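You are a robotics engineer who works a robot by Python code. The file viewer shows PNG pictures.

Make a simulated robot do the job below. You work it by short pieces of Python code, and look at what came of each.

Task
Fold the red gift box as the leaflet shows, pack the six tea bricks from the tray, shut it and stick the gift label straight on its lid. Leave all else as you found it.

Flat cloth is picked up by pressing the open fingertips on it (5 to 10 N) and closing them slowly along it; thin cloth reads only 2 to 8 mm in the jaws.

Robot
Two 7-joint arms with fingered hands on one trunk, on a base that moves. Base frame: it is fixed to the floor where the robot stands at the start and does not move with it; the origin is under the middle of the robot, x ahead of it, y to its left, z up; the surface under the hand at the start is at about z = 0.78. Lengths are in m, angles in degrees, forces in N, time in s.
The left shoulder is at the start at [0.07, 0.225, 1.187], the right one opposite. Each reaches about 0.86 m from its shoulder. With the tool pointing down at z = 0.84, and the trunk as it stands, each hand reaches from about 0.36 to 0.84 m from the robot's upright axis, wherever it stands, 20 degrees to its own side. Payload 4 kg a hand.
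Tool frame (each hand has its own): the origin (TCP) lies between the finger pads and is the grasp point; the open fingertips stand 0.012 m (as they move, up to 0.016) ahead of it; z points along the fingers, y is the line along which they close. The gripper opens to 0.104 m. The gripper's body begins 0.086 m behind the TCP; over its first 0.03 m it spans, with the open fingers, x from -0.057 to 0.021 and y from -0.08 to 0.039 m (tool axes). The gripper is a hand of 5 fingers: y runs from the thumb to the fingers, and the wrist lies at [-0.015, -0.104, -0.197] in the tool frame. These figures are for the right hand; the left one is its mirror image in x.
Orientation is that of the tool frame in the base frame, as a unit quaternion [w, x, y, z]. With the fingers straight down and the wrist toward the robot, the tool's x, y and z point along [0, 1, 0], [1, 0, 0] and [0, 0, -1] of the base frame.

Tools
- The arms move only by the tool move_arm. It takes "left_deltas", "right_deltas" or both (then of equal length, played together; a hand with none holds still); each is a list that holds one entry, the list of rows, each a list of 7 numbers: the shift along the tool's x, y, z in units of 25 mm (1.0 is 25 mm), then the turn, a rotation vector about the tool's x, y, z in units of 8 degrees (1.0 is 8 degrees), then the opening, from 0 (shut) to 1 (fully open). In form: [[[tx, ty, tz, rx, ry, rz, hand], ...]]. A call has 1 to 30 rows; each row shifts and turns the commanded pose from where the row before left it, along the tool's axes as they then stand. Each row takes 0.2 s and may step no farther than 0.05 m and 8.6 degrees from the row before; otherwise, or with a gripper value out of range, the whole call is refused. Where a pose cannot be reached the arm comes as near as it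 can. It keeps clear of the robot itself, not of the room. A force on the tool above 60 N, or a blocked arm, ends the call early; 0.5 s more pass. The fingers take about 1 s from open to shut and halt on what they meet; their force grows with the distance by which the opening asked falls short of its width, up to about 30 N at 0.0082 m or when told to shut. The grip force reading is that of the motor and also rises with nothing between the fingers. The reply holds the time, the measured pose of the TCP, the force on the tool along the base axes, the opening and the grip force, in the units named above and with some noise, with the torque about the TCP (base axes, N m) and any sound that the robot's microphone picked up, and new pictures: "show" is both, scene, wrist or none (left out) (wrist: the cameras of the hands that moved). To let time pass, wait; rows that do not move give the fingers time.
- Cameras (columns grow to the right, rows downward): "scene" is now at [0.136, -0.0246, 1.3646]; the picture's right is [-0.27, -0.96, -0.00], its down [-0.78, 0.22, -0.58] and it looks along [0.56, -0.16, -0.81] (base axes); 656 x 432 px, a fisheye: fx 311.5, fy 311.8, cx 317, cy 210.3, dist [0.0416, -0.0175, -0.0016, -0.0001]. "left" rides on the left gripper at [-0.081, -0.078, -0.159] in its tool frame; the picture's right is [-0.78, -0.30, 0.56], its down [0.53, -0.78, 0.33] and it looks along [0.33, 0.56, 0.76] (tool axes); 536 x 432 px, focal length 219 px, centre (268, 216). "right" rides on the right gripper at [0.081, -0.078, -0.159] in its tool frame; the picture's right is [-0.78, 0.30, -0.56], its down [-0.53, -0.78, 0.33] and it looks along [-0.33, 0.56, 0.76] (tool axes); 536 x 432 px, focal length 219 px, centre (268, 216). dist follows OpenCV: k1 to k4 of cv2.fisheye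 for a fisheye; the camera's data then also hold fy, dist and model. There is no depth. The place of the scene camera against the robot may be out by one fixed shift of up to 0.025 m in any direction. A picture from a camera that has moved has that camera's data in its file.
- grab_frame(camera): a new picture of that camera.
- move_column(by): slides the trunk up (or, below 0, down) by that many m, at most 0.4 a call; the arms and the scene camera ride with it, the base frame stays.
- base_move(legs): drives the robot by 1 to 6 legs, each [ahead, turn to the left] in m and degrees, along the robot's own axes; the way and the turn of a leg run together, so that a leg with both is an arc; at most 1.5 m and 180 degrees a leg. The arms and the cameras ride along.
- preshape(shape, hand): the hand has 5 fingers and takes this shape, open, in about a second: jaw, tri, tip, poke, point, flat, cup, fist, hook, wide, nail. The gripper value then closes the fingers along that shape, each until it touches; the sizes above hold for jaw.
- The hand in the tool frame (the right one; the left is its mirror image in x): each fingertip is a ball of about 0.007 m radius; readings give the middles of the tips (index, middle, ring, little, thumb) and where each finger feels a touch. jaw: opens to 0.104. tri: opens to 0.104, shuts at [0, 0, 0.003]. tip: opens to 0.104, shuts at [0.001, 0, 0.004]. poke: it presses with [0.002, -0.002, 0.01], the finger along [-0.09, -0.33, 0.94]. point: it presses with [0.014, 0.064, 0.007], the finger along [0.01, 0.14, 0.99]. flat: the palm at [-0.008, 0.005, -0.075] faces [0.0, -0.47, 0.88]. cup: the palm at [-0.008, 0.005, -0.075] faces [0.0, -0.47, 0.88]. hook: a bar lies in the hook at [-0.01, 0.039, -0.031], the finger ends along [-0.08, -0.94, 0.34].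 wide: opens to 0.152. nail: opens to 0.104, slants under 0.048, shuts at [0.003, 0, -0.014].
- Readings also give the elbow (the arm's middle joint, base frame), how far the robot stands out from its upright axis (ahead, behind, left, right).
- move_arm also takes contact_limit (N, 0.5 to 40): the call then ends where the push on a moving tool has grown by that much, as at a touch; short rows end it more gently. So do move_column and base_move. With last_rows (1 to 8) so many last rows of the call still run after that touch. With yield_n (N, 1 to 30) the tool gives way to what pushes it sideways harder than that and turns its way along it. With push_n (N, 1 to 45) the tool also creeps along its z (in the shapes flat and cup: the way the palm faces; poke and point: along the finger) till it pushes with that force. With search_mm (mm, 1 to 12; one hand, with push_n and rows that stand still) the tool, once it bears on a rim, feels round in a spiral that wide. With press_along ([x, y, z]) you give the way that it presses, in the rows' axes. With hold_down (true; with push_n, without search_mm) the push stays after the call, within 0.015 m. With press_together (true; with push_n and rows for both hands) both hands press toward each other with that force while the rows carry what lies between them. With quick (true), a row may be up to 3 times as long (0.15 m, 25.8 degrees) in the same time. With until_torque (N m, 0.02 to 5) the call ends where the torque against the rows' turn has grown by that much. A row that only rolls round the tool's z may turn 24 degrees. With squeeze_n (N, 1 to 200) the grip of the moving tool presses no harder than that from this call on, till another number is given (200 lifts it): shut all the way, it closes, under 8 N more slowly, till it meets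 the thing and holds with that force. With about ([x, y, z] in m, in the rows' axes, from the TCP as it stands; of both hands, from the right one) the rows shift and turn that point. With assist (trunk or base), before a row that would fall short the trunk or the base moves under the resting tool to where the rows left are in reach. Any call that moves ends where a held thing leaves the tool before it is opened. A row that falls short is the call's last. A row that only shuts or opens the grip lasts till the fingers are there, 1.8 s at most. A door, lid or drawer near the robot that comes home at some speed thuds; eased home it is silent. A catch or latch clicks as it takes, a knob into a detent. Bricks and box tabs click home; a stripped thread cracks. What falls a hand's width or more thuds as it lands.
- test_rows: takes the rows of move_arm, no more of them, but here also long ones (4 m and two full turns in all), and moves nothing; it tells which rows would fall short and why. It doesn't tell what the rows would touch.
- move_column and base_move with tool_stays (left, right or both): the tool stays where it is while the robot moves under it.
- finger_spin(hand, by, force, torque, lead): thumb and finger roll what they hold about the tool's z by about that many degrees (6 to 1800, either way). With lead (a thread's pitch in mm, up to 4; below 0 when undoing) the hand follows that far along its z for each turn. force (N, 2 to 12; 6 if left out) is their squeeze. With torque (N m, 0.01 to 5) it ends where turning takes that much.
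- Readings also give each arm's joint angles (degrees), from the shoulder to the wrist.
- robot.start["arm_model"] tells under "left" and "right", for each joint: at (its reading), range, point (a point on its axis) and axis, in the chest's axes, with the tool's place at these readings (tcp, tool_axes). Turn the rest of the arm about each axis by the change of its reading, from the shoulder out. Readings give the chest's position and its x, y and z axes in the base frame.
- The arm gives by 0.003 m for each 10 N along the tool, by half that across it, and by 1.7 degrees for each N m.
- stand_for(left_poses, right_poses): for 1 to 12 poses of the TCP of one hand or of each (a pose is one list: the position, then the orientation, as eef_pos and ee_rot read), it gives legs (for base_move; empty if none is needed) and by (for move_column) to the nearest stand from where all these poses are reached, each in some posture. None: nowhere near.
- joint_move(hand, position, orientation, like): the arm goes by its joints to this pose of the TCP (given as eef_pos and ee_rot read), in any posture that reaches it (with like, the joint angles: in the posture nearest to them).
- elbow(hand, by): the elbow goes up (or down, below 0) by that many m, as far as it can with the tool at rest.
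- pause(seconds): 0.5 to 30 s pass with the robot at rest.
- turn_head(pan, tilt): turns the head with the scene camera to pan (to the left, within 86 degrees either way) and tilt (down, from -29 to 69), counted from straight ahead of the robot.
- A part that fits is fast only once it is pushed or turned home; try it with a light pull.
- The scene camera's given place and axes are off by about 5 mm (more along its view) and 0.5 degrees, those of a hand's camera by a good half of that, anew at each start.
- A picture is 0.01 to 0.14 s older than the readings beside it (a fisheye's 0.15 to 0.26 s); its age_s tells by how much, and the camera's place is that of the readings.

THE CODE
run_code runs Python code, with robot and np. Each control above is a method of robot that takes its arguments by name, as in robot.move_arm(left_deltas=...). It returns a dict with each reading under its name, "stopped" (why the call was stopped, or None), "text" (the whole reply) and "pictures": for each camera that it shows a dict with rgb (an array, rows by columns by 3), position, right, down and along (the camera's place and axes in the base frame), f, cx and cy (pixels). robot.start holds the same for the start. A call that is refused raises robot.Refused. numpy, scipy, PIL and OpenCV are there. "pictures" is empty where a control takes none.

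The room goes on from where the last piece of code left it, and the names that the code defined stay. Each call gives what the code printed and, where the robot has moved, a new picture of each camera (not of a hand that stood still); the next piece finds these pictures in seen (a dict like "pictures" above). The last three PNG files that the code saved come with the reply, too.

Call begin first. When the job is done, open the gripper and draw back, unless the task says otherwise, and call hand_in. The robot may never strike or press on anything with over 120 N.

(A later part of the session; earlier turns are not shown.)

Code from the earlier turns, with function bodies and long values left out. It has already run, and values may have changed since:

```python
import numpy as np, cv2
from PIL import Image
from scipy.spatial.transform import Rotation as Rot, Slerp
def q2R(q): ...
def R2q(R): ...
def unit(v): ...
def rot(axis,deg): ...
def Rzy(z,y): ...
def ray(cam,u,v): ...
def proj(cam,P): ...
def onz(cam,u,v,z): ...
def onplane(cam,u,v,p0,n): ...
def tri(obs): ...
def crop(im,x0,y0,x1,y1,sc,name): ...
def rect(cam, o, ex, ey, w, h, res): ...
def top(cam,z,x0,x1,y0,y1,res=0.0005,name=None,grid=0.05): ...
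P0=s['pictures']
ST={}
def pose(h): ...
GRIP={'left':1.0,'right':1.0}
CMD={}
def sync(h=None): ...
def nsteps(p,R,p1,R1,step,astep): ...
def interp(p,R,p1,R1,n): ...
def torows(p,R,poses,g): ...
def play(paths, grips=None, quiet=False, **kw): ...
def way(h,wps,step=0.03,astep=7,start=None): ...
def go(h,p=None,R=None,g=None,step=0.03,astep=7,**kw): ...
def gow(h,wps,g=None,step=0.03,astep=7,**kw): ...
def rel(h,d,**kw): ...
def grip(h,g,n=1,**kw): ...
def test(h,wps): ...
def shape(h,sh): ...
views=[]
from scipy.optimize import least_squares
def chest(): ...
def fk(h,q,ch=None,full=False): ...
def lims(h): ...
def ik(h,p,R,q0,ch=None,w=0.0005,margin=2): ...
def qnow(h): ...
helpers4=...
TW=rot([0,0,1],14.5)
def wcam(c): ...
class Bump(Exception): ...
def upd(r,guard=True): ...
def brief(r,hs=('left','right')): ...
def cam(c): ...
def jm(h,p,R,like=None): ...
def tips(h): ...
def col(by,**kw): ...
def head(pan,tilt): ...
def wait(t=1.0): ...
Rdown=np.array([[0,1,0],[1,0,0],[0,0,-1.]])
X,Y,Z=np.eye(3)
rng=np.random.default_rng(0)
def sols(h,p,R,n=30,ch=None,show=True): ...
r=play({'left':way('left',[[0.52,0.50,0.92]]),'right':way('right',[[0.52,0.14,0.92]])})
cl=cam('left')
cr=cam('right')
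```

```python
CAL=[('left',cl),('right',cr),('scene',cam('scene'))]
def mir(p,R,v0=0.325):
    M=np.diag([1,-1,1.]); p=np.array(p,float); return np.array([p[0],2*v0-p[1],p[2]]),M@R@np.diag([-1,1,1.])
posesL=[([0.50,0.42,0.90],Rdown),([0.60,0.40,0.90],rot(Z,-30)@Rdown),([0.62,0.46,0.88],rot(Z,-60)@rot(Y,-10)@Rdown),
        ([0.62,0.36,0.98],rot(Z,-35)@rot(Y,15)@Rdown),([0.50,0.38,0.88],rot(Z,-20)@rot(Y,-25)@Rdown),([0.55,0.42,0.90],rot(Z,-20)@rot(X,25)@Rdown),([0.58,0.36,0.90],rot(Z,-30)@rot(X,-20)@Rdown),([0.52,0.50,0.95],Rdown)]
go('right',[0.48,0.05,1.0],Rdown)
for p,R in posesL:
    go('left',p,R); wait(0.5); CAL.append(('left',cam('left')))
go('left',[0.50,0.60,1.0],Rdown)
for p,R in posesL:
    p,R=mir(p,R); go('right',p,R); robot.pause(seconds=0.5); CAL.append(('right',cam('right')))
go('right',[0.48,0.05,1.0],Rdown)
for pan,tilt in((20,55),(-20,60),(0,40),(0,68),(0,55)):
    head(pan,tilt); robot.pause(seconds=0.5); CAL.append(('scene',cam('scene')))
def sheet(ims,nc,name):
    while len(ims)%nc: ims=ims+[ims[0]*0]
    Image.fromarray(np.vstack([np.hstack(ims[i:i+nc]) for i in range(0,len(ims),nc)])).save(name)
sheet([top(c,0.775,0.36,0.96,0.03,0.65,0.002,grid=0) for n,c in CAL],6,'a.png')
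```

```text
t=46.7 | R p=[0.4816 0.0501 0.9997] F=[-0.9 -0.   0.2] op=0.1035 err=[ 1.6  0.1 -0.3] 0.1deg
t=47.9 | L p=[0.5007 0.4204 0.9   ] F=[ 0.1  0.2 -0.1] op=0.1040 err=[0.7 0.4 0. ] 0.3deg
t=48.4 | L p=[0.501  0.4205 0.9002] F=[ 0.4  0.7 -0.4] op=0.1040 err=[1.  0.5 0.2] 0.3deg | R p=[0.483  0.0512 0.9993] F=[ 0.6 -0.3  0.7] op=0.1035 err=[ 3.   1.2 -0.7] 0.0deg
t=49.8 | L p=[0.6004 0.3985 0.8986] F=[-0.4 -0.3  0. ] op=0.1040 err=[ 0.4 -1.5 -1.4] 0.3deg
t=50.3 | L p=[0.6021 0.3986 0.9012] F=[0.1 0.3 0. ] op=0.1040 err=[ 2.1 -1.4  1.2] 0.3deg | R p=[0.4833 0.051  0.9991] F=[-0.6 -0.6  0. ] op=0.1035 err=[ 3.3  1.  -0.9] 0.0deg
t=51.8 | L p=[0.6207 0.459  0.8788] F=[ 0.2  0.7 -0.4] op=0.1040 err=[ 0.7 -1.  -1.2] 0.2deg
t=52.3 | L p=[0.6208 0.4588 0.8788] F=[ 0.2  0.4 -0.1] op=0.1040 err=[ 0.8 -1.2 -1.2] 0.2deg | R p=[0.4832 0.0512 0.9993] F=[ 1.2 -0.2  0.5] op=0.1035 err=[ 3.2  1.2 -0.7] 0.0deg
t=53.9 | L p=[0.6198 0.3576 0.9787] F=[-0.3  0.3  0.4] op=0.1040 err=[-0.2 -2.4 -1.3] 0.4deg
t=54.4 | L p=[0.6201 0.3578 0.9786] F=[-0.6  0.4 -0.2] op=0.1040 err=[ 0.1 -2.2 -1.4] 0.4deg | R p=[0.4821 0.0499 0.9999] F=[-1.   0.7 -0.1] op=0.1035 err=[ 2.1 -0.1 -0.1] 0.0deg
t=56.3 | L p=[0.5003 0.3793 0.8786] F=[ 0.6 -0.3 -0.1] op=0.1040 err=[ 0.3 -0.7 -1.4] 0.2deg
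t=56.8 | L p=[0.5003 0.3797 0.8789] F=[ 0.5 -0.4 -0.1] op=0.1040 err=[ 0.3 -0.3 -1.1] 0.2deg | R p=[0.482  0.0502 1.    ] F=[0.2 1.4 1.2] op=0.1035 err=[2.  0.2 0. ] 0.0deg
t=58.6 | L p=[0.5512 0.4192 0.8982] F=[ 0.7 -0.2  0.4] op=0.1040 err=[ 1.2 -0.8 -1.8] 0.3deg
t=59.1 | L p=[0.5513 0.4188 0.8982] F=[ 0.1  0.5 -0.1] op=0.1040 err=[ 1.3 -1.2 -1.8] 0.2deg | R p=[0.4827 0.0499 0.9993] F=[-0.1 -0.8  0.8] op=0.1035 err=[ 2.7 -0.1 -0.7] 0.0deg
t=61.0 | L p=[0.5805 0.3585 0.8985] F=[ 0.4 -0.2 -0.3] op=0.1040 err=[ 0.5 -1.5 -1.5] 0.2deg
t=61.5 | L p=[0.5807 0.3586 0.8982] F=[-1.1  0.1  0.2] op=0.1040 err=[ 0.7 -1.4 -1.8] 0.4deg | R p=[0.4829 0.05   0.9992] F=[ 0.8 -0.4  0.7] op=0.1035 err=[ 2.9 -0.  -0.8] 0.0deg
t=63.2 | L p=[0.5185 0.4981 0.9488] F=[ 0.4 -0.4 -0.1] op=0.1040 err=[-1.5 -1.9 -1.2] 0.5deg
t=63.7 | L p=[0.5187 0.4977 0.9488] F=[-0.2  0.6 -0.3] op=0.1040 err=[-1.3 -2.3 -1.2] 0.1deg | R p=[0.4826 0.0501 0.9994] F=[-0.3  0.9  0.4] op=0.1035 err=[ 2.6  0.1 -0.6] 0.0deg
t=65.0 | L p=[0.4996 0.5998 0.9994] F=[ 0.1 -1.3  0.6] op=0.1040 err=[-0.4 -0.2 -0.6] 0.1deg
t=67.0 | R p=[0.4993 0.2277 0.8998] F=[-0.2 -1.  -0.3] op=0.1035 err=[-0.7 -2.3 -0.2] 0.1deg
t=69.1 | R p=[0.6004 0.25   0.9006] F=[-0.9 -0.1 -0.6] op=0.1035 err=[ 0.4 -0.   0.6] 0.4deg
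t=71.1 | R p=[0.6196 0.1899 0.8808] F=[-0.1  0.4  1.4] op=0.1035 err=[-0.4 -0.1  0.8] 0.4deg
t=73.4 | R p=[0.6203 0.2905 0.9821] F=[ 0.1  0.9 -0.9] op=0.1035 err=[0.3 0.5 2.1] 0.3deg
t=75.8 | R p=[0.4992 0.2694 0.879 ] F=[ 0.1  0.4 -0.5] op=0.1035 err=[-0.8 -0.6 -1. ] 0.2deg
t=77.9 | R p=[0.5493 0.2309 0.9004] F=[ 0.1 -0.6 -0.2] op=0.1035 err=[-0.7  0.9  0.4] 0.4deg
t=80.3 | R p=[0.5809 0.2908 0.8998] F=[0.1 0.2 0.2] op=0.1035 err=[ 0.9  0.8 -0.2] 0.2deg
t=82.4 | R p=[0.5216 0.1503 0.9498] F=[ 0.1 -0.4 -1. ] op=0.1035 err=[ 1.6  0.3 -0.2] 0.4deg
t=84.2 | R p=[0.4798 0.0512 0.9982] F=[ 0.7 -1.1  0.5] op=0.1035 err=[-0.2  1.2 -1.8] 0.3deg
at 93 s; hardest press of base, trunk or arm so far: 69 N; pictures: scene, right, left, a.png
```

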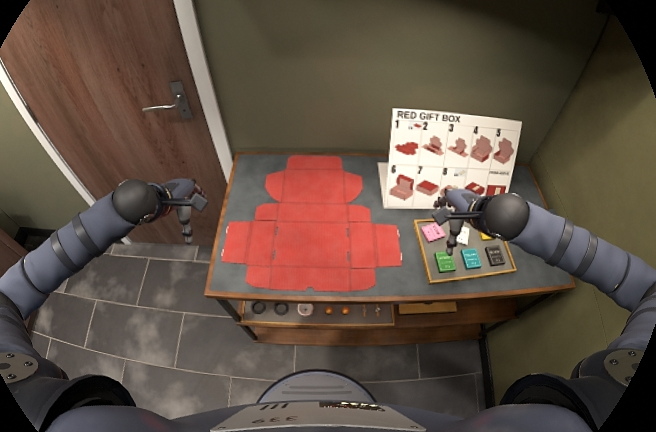

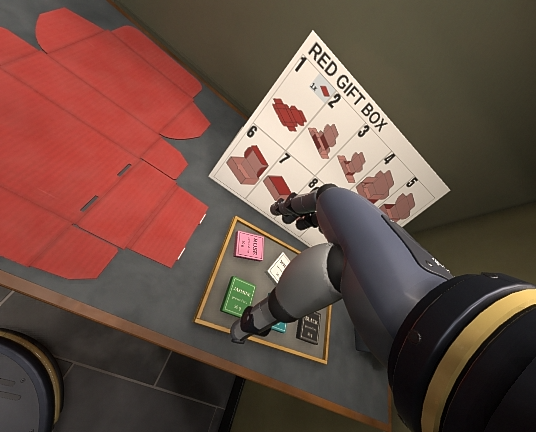

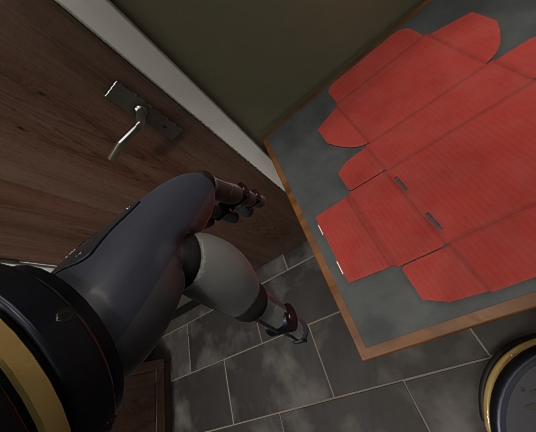

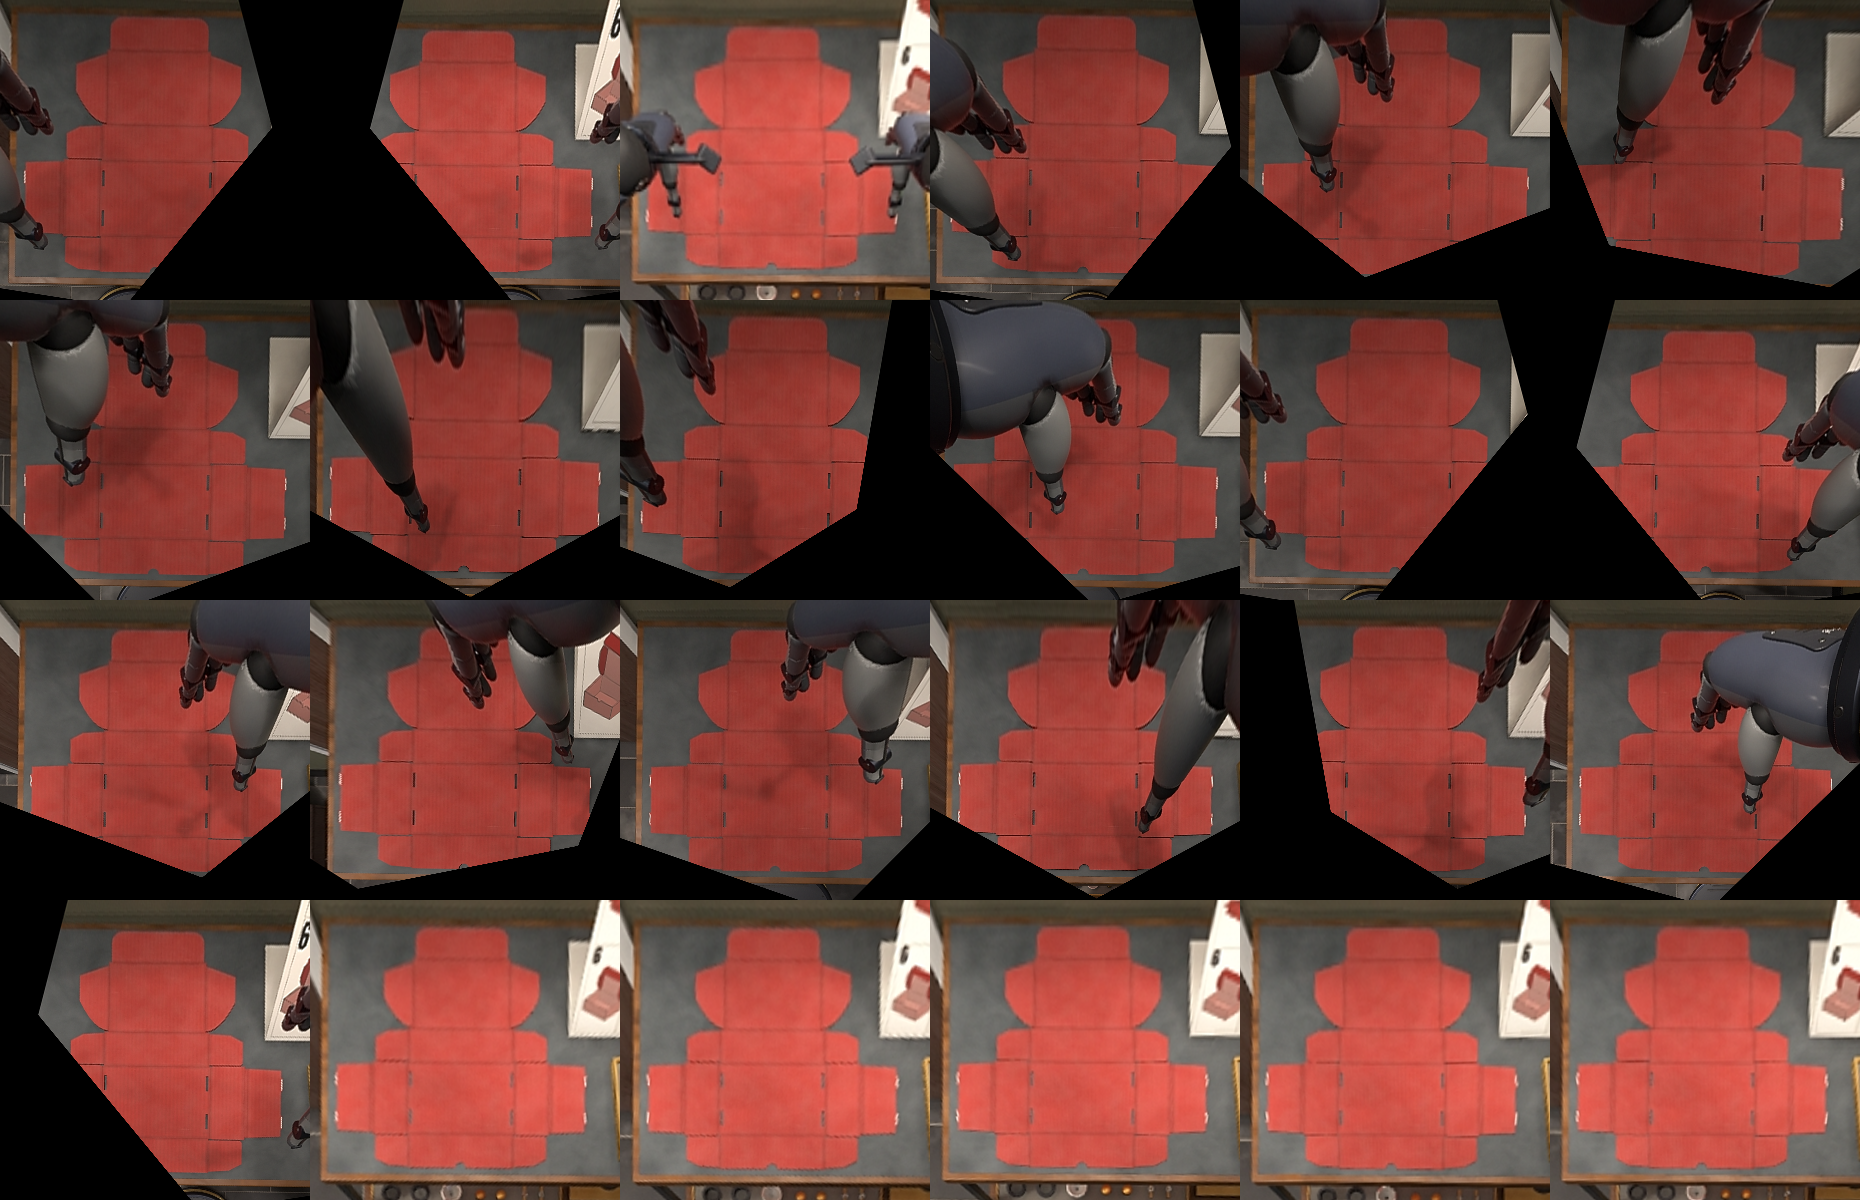

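```python
poly=np.array([(225,348),(228,310),(270,275),(264,195),(330,178),(400,210),(470,265),(536,275),(536,432),(380,432),(375,350),(340,310),(290,330),(245,352)],np.int32)
HM={'right':np.full((432,536),255,np.uint8)}; cv2.fillPoly(HM['right'],[poly],0); HM['left']=HM['right'][:,::-1].copy(); HM['scene']=np.full((432,656),255,np.uint8)
res=0.0005; U0,U1,V0,V1=0.36,0.96,0.03,0.65
def feat(im):
    im=im.astype(np.float32); return np.clip(im[...,0]-im[...,1],-20,255)
def rectf(n,c,z):
    im=top(c,z,U0,U1,V0,V1,res,grid=0); m=top(dict(c,rgb=HM[n]),z,U0,U1,V0,V1,res,grid=0)>250
    return im,m
RECT=[rectf(n,c,0.775) for n,c in CAL]
ref=RECT[13][0].copy(); 
stack=np.array([np.where(m[...,None],im,np.nan) for (n,c),(im,m) in zip(CAL,RECT) if n=='right'],np.float32)
import warnings; warnings.simplefilter('ignore')
med=np.nan_to_num(np.nanmedian(stack,0)).astype(np.uint8)
F={'slotLB':(0.595,0.440),'slotLF':(0.520,0.441),'slotRB':(0.595,0.236),'slotRF':(0.519,0.237),'notch':(0.42,0.34),
 'sideRB':(0.621,0.088),'sideRF':(0.489,0.089),'sideLB':(0.625,0.586),'sideLF':(0.492,0.588),
 'earRF':(0.426,0.175),'earLF':(0.428,0.503),'earRB':(0.684,0.172),'earLB':(0.686,0.50),
 'wingR':(0.808,0.180),'wingL':(0.811,0.49),'flapR':(0.89,0.248),'flapL':(0.892,0.418),
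 'gapR':(0.696,0.225),'gapL':(0.698,0.447),'cutRF':(0.484,0.165),'cutLF':(0.486,0.513),'cutRB':(0.627,0.162),'cutLB':(0.63,0.513),'lidR':(0.832,0.24),'lidL':(0.835,0.43)}
def ij(u,v): return (V1-v)/res,(U1-u)/res
vis=med.copy()
for k,(u,v) in F.items():
    i,j=ij(u,v); cv2.drawMarker(vis,(int(i),int(j)),(0,255,0),cv2.MARKER_CROSS,9,1)
Image.fromarray(vis).save('a.png')
OBS=[]
fm=feat(med)
for ci,((n,c),(im,m)) in enumerate(zip(CAL,RECT)):
    if ci==2: continue
    f=feat(im)
    for k,(u,v) in F.items():
        i,j=[int(round(x)) for x in ij(u,v)]; h=44; sr=56
        T=fm[j-h:j+h+1,i-h:i+h+1]
        j0=max(0,j-h-sr); i0=max(0,i-h-sr)
        S=f[j0:j+h+sr+1,i0:i+h+sr+1]
        sc=cv2.matchTemplate(S,T,cv2.TM_CCOEFF_NORMED); _,mx,_,(a,b)=cv2.minMaxLoc(sc)
        ii=i0+a+h; jj=j0+b+h
        if mx<(0.9 if 'slot' not in k else 0.7) or not m[jj-h:jj+h+1,ii-h:ii+h+1].all(): continue
        P=np.array([U1-jj*res,V1-ii*res,0.775]); OBS.append((ci,k,proj(c,P)[0]))
print(len(OBS))
keys=list(F); names=['left','right','scene']
def corr(c,x):
    c=dict(c); B=np.column_stack([c['right'],c['down'],c['along']])
    c['position']=c['position']+B@x[:3]; B=B@Rot.from_rotvec(x[3:6]).as_matrix()
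    c['right'],c['down'],c['along']=B.T; return c
def resid(x,obs):
    cs=[corr(c,x[6*names.index(n):6*names.index(n)+6]) for n,c in CAL]
    Pt=x[18:].reshape(-1,3)
    r=[(proj(cs[ci],Pt[keys.index(k)])[0]-uv) for ci,k,uv in obs]
    return np.r_[np.ravel(r),x[:18]/np.array([.005]*3+[.008]*3+[.005]*3+[.008]*3+[.02]*3+[.012]*3)*0.5]
x0=np.r_[np.zeros(18),np.ravel([[u,v,0.775] for u,v in F.values()])]
sol=least_squares(resid,x0,args=(OBS,),loss='soft_l1',f_scale=0.7,x_scale=0.01)
rr=resid(sol.x,OBS)[:-18].reshape(-1,2); e=np.linalg.norm(rr,axis=1); print('median px',np.median(e),np.percentile(e,90))
for i,n in enumerate(names): print(n,sol.x[6*i:6*i+3]*1000,np.degrees(sol.x[6*i+3:6*i+6]))
for k,P in zip(keys,sol.x[18:].reshape(-1,3)): print(k,P,sum(o[1]==k for o in OBS))
```

```text
364
median px 0.4817379662098016 1.0248711467909548
left [1.3251 2.7743 6.1042] [-0.2897  0.1267 -0.1496]
right [-0.781  -4.5498 -8.1469] [0.2002 0.1158 0.0341]
scene [ -0.1347   2.9392 -10.5893] [0.1064 0.2224 0.2219]
slotLB [0.5932 0.4452 0.7821] 16
slotLF [0.5173 0.4461 0.7818] 18
slotRB [0.5929 0.241  0.7816] 20
slotRF [0.5171 0.2421 0.7819] 18
notch [0.4181 0.345  0.7825] 13
sideRB [0.6187 0.0926 0.7823] 12
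sideRF [0.4858 0.0978 0.785 ] 8
sideLB [0.622  0.5894 0.7841] 13
sideLF [0.49   0.5912 0.7836] 8
earRF [0.4254 0.1821 0.7837] 9
earLF [0.4257 0.5066 0.7826] 9
earRB [0.6815 0.1784 0.7839] 16
earLB [0.6839 0.5042 0.7836] 12
wingR [0.8068 0.186  0.7836] 17
wingL [0.8093 0.4952 0.7836] 16
flapR [0.8888 0.2544 0.7841] 16
flapL [0.8913 0.4234 0.7832] 17
gapR [0.6942 0.2312 0.7828] 18
gapL [0.6963 0.4526 0.7829] 17
cutRF [0.4814 0.1697 0.7818] 14
cutLF [0.4821 0.5162 0.7837] 12
cutRB [0.6254 0.1683 0.7832] 14
cutLB [0.6277 0.5171 0.7835] 15
lidR [0.8306 0.2463 0.7837] 18
lidL [0.8341 0.4353 0.783 ] 18
at 93 s; hardest press of base, trunk or arm so far: 69 N; pictures: a.png
```

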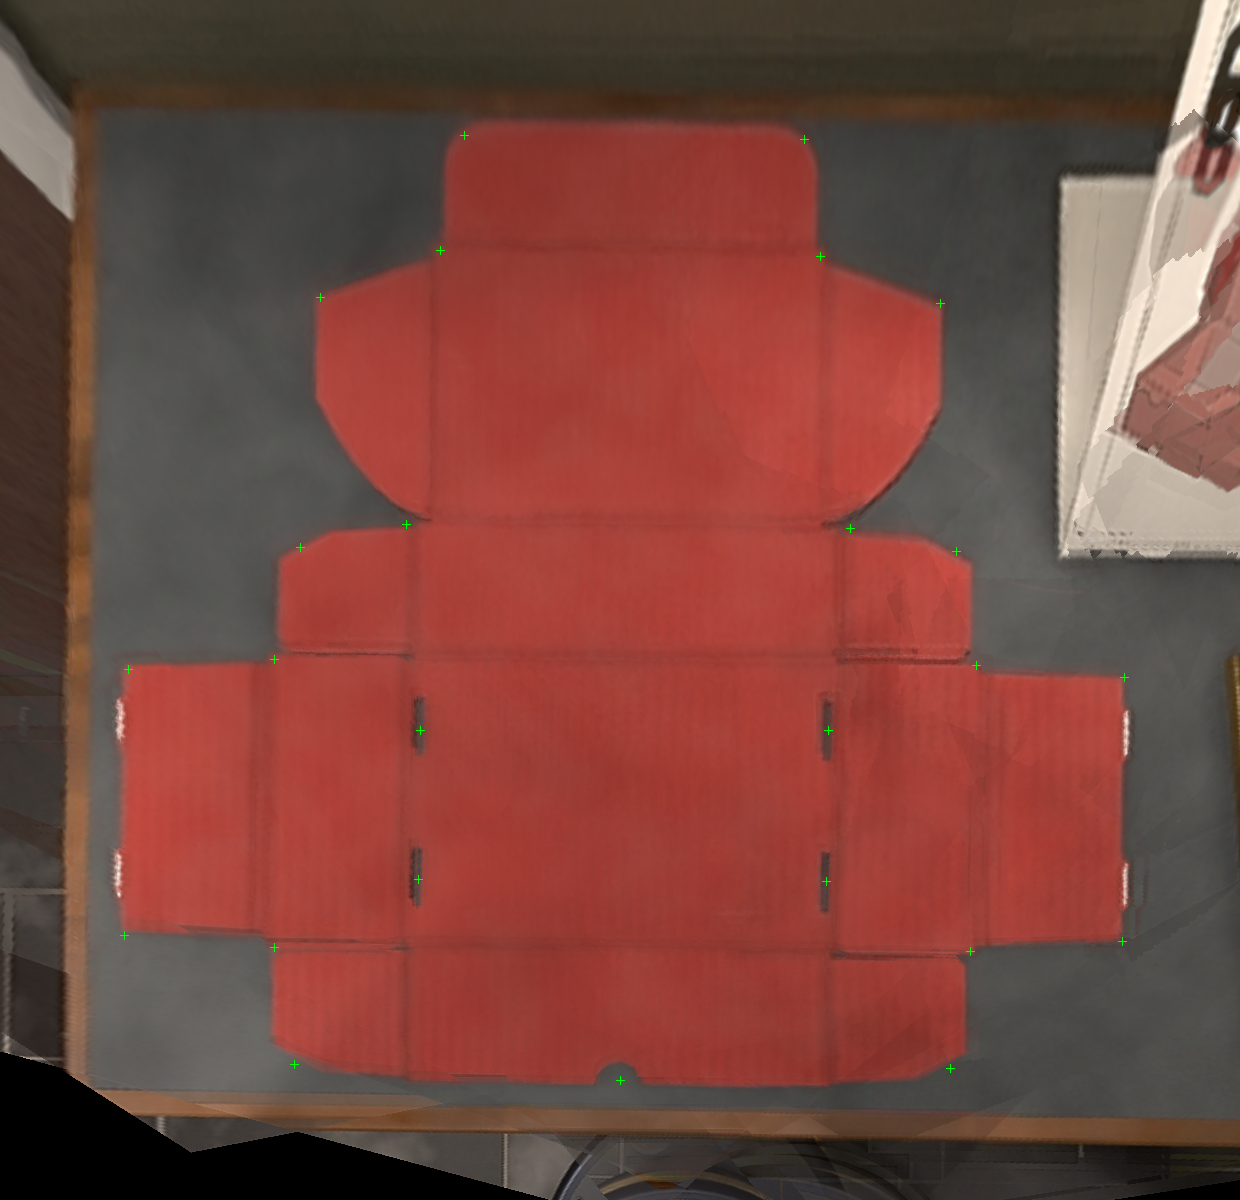

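```python
COR={n:sol.x[6*i:6*i+6].copy() for i,n in enumerate(names)}
def cam(c):
    r=robot.grab_frame(camera=c); return corr(wcam(r['pictures'][c]),COR[c])
def sn(c): return corr(wcam(seen[c]),COR[c])
CALc=[(n,corr(c,COR[n])) for n,c in CAL]
RECT=[rectf(n,c,0.783) for n,c in CALc if n!='scene']
stack=np.array([np.where(m[...,None],im,np.nan) for (im,m) in RECT],np.float32)
med=np.nan_to_num(np.nanmedian(stack,0)).astype(np.uint8)
g=med[...,0].astype(np.float32)
vis=np.clip((med.astype(np.float32)-40)*1.7,0,255).astype(np.uint8)
Image.fromarray(vis).save('a.png')
from scipy.signal import find_peaks
from scipy.ndimage import gaussian_filter1d as gf
def prof_v(u0,u1):
    p=g[int((U1-u1)/res):int((U1-u0)/res)].mean(0); d=gf(p,6)-gf(p,1)
    pk,_=find_peaks(d,height=1.5); e=np.abs(np.gradient(gf(feat(med)[int((U1-u1)/res):int((U1-u0)/res)].mean(0),1))); ek,_=find_peaks(e,height=8)
    print('u',u0,u1,'creases v',np.round(V1-pk*res,4),'edges',np.round(V1-ek*res,4))
def prof_u(v0,v1):
    p=g[:,int((V1-v1)/res):int((V1-v0)/res)].mean(1); d=gf(p,6)-gf(p,1)
    pk,_=find_peaks(d,height=1.5); e=np.abs(np.gradient(gf(feat(med)[:,int((V1-v1)/res):int((V1-v0)/res)].mean(1),1))); ek,_=find_peaks(e,height=8)
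    print('v',v0,v1,'creases u',np.round(U1-pk*res,4),'edges',np.round(U1-ek*res,4))
for a in((0.545,0.565),(0.445,0.47),(0.64,0.67),(0.77,0.8),(0.85,0.87)): prof_v(*a)
for a in((0.26,0.30),(0.38,0.42),(0.11,0.14),(0.19,0.22),(0.47,0.5)): prof_u(*a)
```

```text
u 0.545 0.565 creases v [0.6325 0.623  0.6075 0.5955 0.5275 0.526  0.518  0.502  0.4945 0.4865 0.479  0.471  0.4635 0.4525 0.4395 0.4315 0.425  0.417  0.41   0.4025 0.3945 0.3865
 0.379  0.324  0.317  0.309  0.3015 0.2865 0.2705 0.263  0.247  0.2385 0.236  0.1675 0.1605 0.1455 0.1375 0.1295 0.1225 0.1145 0.093  0.039  0.037  0.034 ] edges [0.5925 0.0945]
u 0.445 0.47 creases v [0.6255 0.6105 0.52   0.5055 0.497  0.489  0.4745 0.4515 0.42   0.4125 0.405  0.397  0.367  0.3515 0.344  0.336  0.3285 0.3205 0.3125 0.2975 0.29   0.282
 0.275  0.242  0.224  0.2085 0.1925 0.184  0.171 ] edges [0.5185 0.517  0.173 ]
u 0.64 0.67 creases v [0.623  0.6055 0.5175 0.459  0.448  0.4165 0.3945 0.387  0.371  0.3635 0.3555 0.2625 0.239  0.168 ] edges [0.5155 0.1705]
u 0.77 0.8 creases v [0.622  0.606  0.5    0.438  0.3085 0.245  0.183  0.1275 0.0745 0.069  0.067  0.045 ] edges [0.4985 0.1855]
u 0.85 0.87 creases v [0.646  0.6435 0.619  0.6075 0.436  0.335  0.245  0.127  0.0385] edges []
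v 0.26 0.3 creases u [0.902  0.8355 0.695  0.6265 0.484  0.4145 0.405  0.3895 0.384  0.376  0.373  0.3635] edges [0.4155 0.404 ]
v 0.38 0.42 creases u [0.918  0.903  0.836  0.696  0.6285 0.4855 0.416  0.4065 0.3915 0.3775 0.3745] edges [0.4175]
v 0.11 0.14 creases u [0.915  0.8745 0.704  0.6775 0.623  0.485  0.403  0.3875 0.3795 0.3635] edges [0.621  0.4865]
v 0.19 0.22 creases u [0.916  0.8965 0.821  0.7085 0.693  0.6285 0.4805 0.418  0.405  0.389  0.383  0.372  0.3675] edges [0.691  0.4815 0.479  0.4195]
v 0.47 0.5 creases u [0.821  0.717  0.6955 0.632  0.484  0.421  0.4075 0.393  0.388  0.361 ] edges [0.4855 0.483  0.423 ]
at 93 s; hardest press of base, trunk or arm so far: 69 N; pictures: a.png
```

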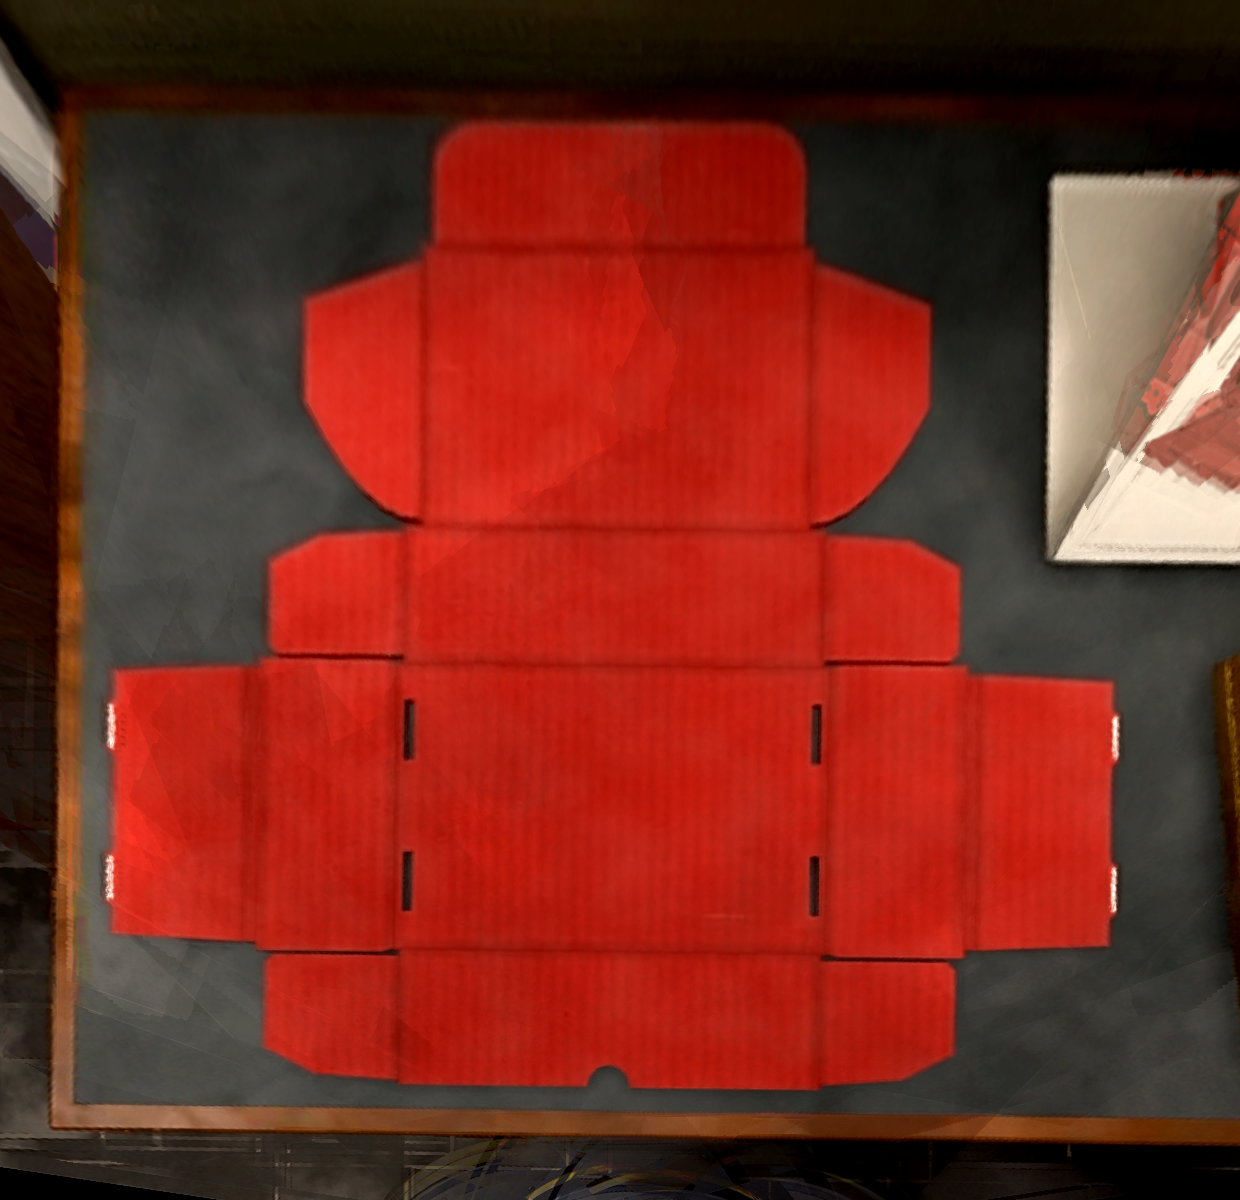

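```python
head(0,45); c=cam('scene'); print(c['position'])
pt=np.array([0.42,0.38,1.25]); xh=unit(c['position']-(pt+np.array([0,-0.06,0]))); zh=unit(np.cross(xh,np.cross(Y,xh))); 
Rv=np.column_stack([xh,np.cross(zh,xh),zh]); print(Rv)
go('left',[0.50,0.66,1.02],Rdown)
test('right',[([0.45,0.2,1.2],Rdown),(pt,Rv)])
```

```text
[0.1469 0.3247 1.5549]
[[-0.6671  0.7449  0.0077]
 [ 0.0115  0.      0.9999]
 [ 0.7449  0.6671 -0.0086]]
t=95.3 | L p=[0.4994 0.6588 1.0191] F=[ 0.1  0.  -1.2] op=0.1040 err=[-0.6 -1.2 -0.9] 0.2deg
every row is in reach
right fingertips at the last pose, as now bent (base frame): [[0.542, 0.256, 1.293], [0.553, 0.254, 1.281], [0.563, 0.247, 1.268], [0.567, 0.227, 1.256], [0.461, 0.276, 1.21]]
at 95 s; hardest press of base, trunk or arm so far: 69 N; pictures: scene, left
```

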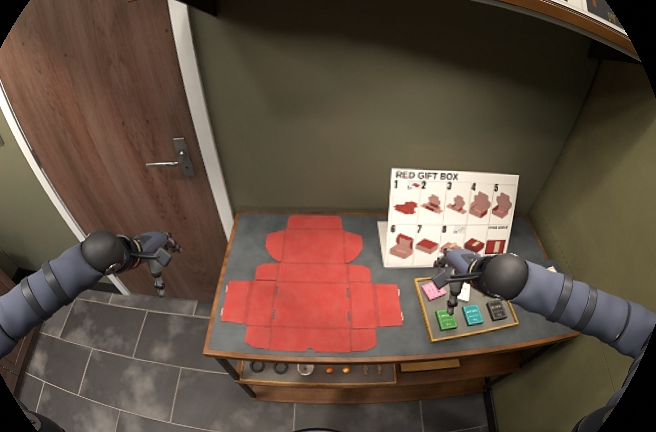

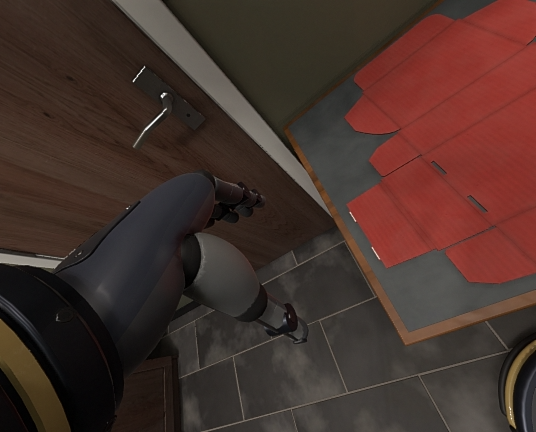

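```python
gow('right',[([0.45,0.2,1.2],Rdown),(pt,Rv)])
SH={}
def side(lbl):
    robot.pause(seconds=0.5); c=cam('scene'); p,R=pose('right'); rs=0.0005
    im=rect(c,p+R@np.array([0,0.13,-0.17]),-R[:,1],R[:,2],0.24,0.21,rs).copy()
    for y in np.arange(-0.1,0.121,0.02):
        for z in np.arange(-0.16,0.03,0.02):
            cv2.circle(im,(int(round((0.13-y)/rs)),int(round((z+0.17)/rs))),3 if abs(y)+abs(z)<1e-6 else 1,(0,255,255),-1)
    cv2.putText(im,lbl,(5,20),0,0.7,(255,255,0),2)
    SH[lbl]=(im,np.array(ST['right_fingertips'])); print(lbl,ST['right_fingertips'],ST['right_opening'])
for sh in('jaw','nail','poke','point','flat','hook','wide','tip'):
    upd(robot.preshape(shape=sh,hand='right')); GRIP['right']=1.0; side(sh+' 1')
    if sh in('jaw','nail','hook','tip'):
        grip('right',0.35,quiet=True); side(sh+' .35')
        grip('right',0.0,quiet=True); side(sh+' 0')
        grip('right',1.0,quiet=True)
ims=[v[0] for v in SH.values()]
sheet(ims[:6],3,'a.png'); sheet(ims[6:12],3,'b.png'); sheet(ims[12:],3,'c.png')
```

```text
t=100.3 | R p=[0.4215 0.3815 1.2483] F=[ 0.5 -0.7  0.1] op=0.1035 err=[ 1.5  1.5 -1.7] 0.3deg
jaw 1 [[0.0066, 0.0576, 0.0029], [-0.0114, 0.0593, 0.0041], [-0.0284, 0.0599, -0.0012], [-0.0439, 0.0575, -0.0187], [-0.0002, -0.0595, 0.003]] 0.1035
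jaw .35 [[0.0062, 0.0252, 0.0049], [-0.011, 0.0245, 0.0033], [-0.0271, 0.0258, 0.0], [-0.0422, 0.0281, -0.0122], [0.0001, -0.026, 0.0029]] 0.0359
jaw 0 [[0.0071, 0.004, 0.0044], [-0.0111, 0.0021, 0.0029], [-0.0269, 0.0041, 0.0013], [-0.0432, 0.0062, -0.0125], [-0.0002, -0.0031, 0.0022]] 0.0001
nail 1 [[0.0004, 0.0595, 0.0023], [-0.0092, -0.0046, -0.0417], [-0.0251, -0.009, -0.0499], [-0.0367, -0.0085, -0.0567], [0.0006, -0.0583, 0.0018]] 0.0988
nail .35 [[0.0017, 0.0247, -0.0135], [-0.0079, -0.0042, -0.0465], [-0.0256, -0.0074, -0.0564], [-0.0363, -0.0082, -0.0621], [0.0014, -0.0258, -0.0163]] 0.0359
nail 0 [[0.004, 0.0045, -0.013], [-0.0079, -0.0042, -0.0465], [-0.0256, -0.0074, -0.0564], [-0.0363, -0.0082, -0.0621], [0.0017, -0.0061, -0.0142]] 0.0
poke 1 [[0.0021, 0.0052, 0.0046], [-0.0086, -0.0037, -0.0457], [-0.0247, -0.0074, -0.0517], [-0.0378, -0.008, -0.0583], [0.0109, -0.0003, -0.0367]] 0.0
point 1 [[0.0137, 0.0632, 0.0003], [-0.0101, -0.0077, -0.0546], [-0.025, -0.0109, -0.0575], [-0.037, -0.0109, -0.0608], [0.0182, 0.0332, -0.0264]] 0.0
flat 1 [[0.0115, 0.0948, -0.0236], [-0.01, 0.0977, -0.011], [-0.032, 0.0884, -0.0154], [-0.057, 0.0675, -0.028], [0.0418, 0.0562, -0.0468]] 0.096
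hook 1 [[0.0087, 0.0335, -0.0155], [-0.0097, 0.0374, -0.01], [-0.0297, 0.0351, -0.0131], [-0.0469, 0.0248, -0.0283], [0.0478, 0.0502, -0.0418]] 0.0402
hook .35 [[0.0076, 0.0079, -0.0389], [-0.01, 0.0091, -0.0351], [-0.0266, 0.0062, -0.0387], [-0.0439, 0.0033, -0.0493], [0.0438, 0.0503, -0.0426]] 0.015
hook 0 [[0.0067, 0.0033, -0.0545], [-0.0099, 0.0027, -0.0517], [-0.0268, -0.0001, -0.0547], [-0.0438, -0.0011, -0.0613], [0.0407, 0.0516, -0.0428]] 0.0018
wide 1 [[0.0053, 0.0813, -0.014], [-0.011, 0.0812, -0.0118], [-0.028, 0.0789, -0.0157], [-0.0461, 0.0751, -0.0355], [0.0066, -0.0781, -0.009]] 0.1277
tip 1 [[0.0003, 0.0592, 0.0019], [-0.0092, -0.0027, -0.0455], [-0.0242, -0.007, -0.0496], [-0.0375, -0.009, -0.0555], [0.0003, -0.0601, 0.0012]] 0.1041
tip .35 [[0.0006, 0.0242, 0.0035], [-0.0089, -0.0036, -0.047], [-0.0242, -0.0074, -0.0555], [-0.0355, -0.008, -0.0621], [0.0007, -0.0249, 0.0031]] 0.0359
tip 0 [[0.0018, 0.0038, 0.0039], [-0.0089, -0.0039, -0.0505], [-0.0243, -0.0068, -0.0582], [-0.0355, -0.0079, -0.063], [-0.0018, -0.0048, 0.0022]] 0.0
at 148 s; hardest press of base, trunk or arm so far: 69 N; pictures: scene, right, a.png, b.png, c.png
```

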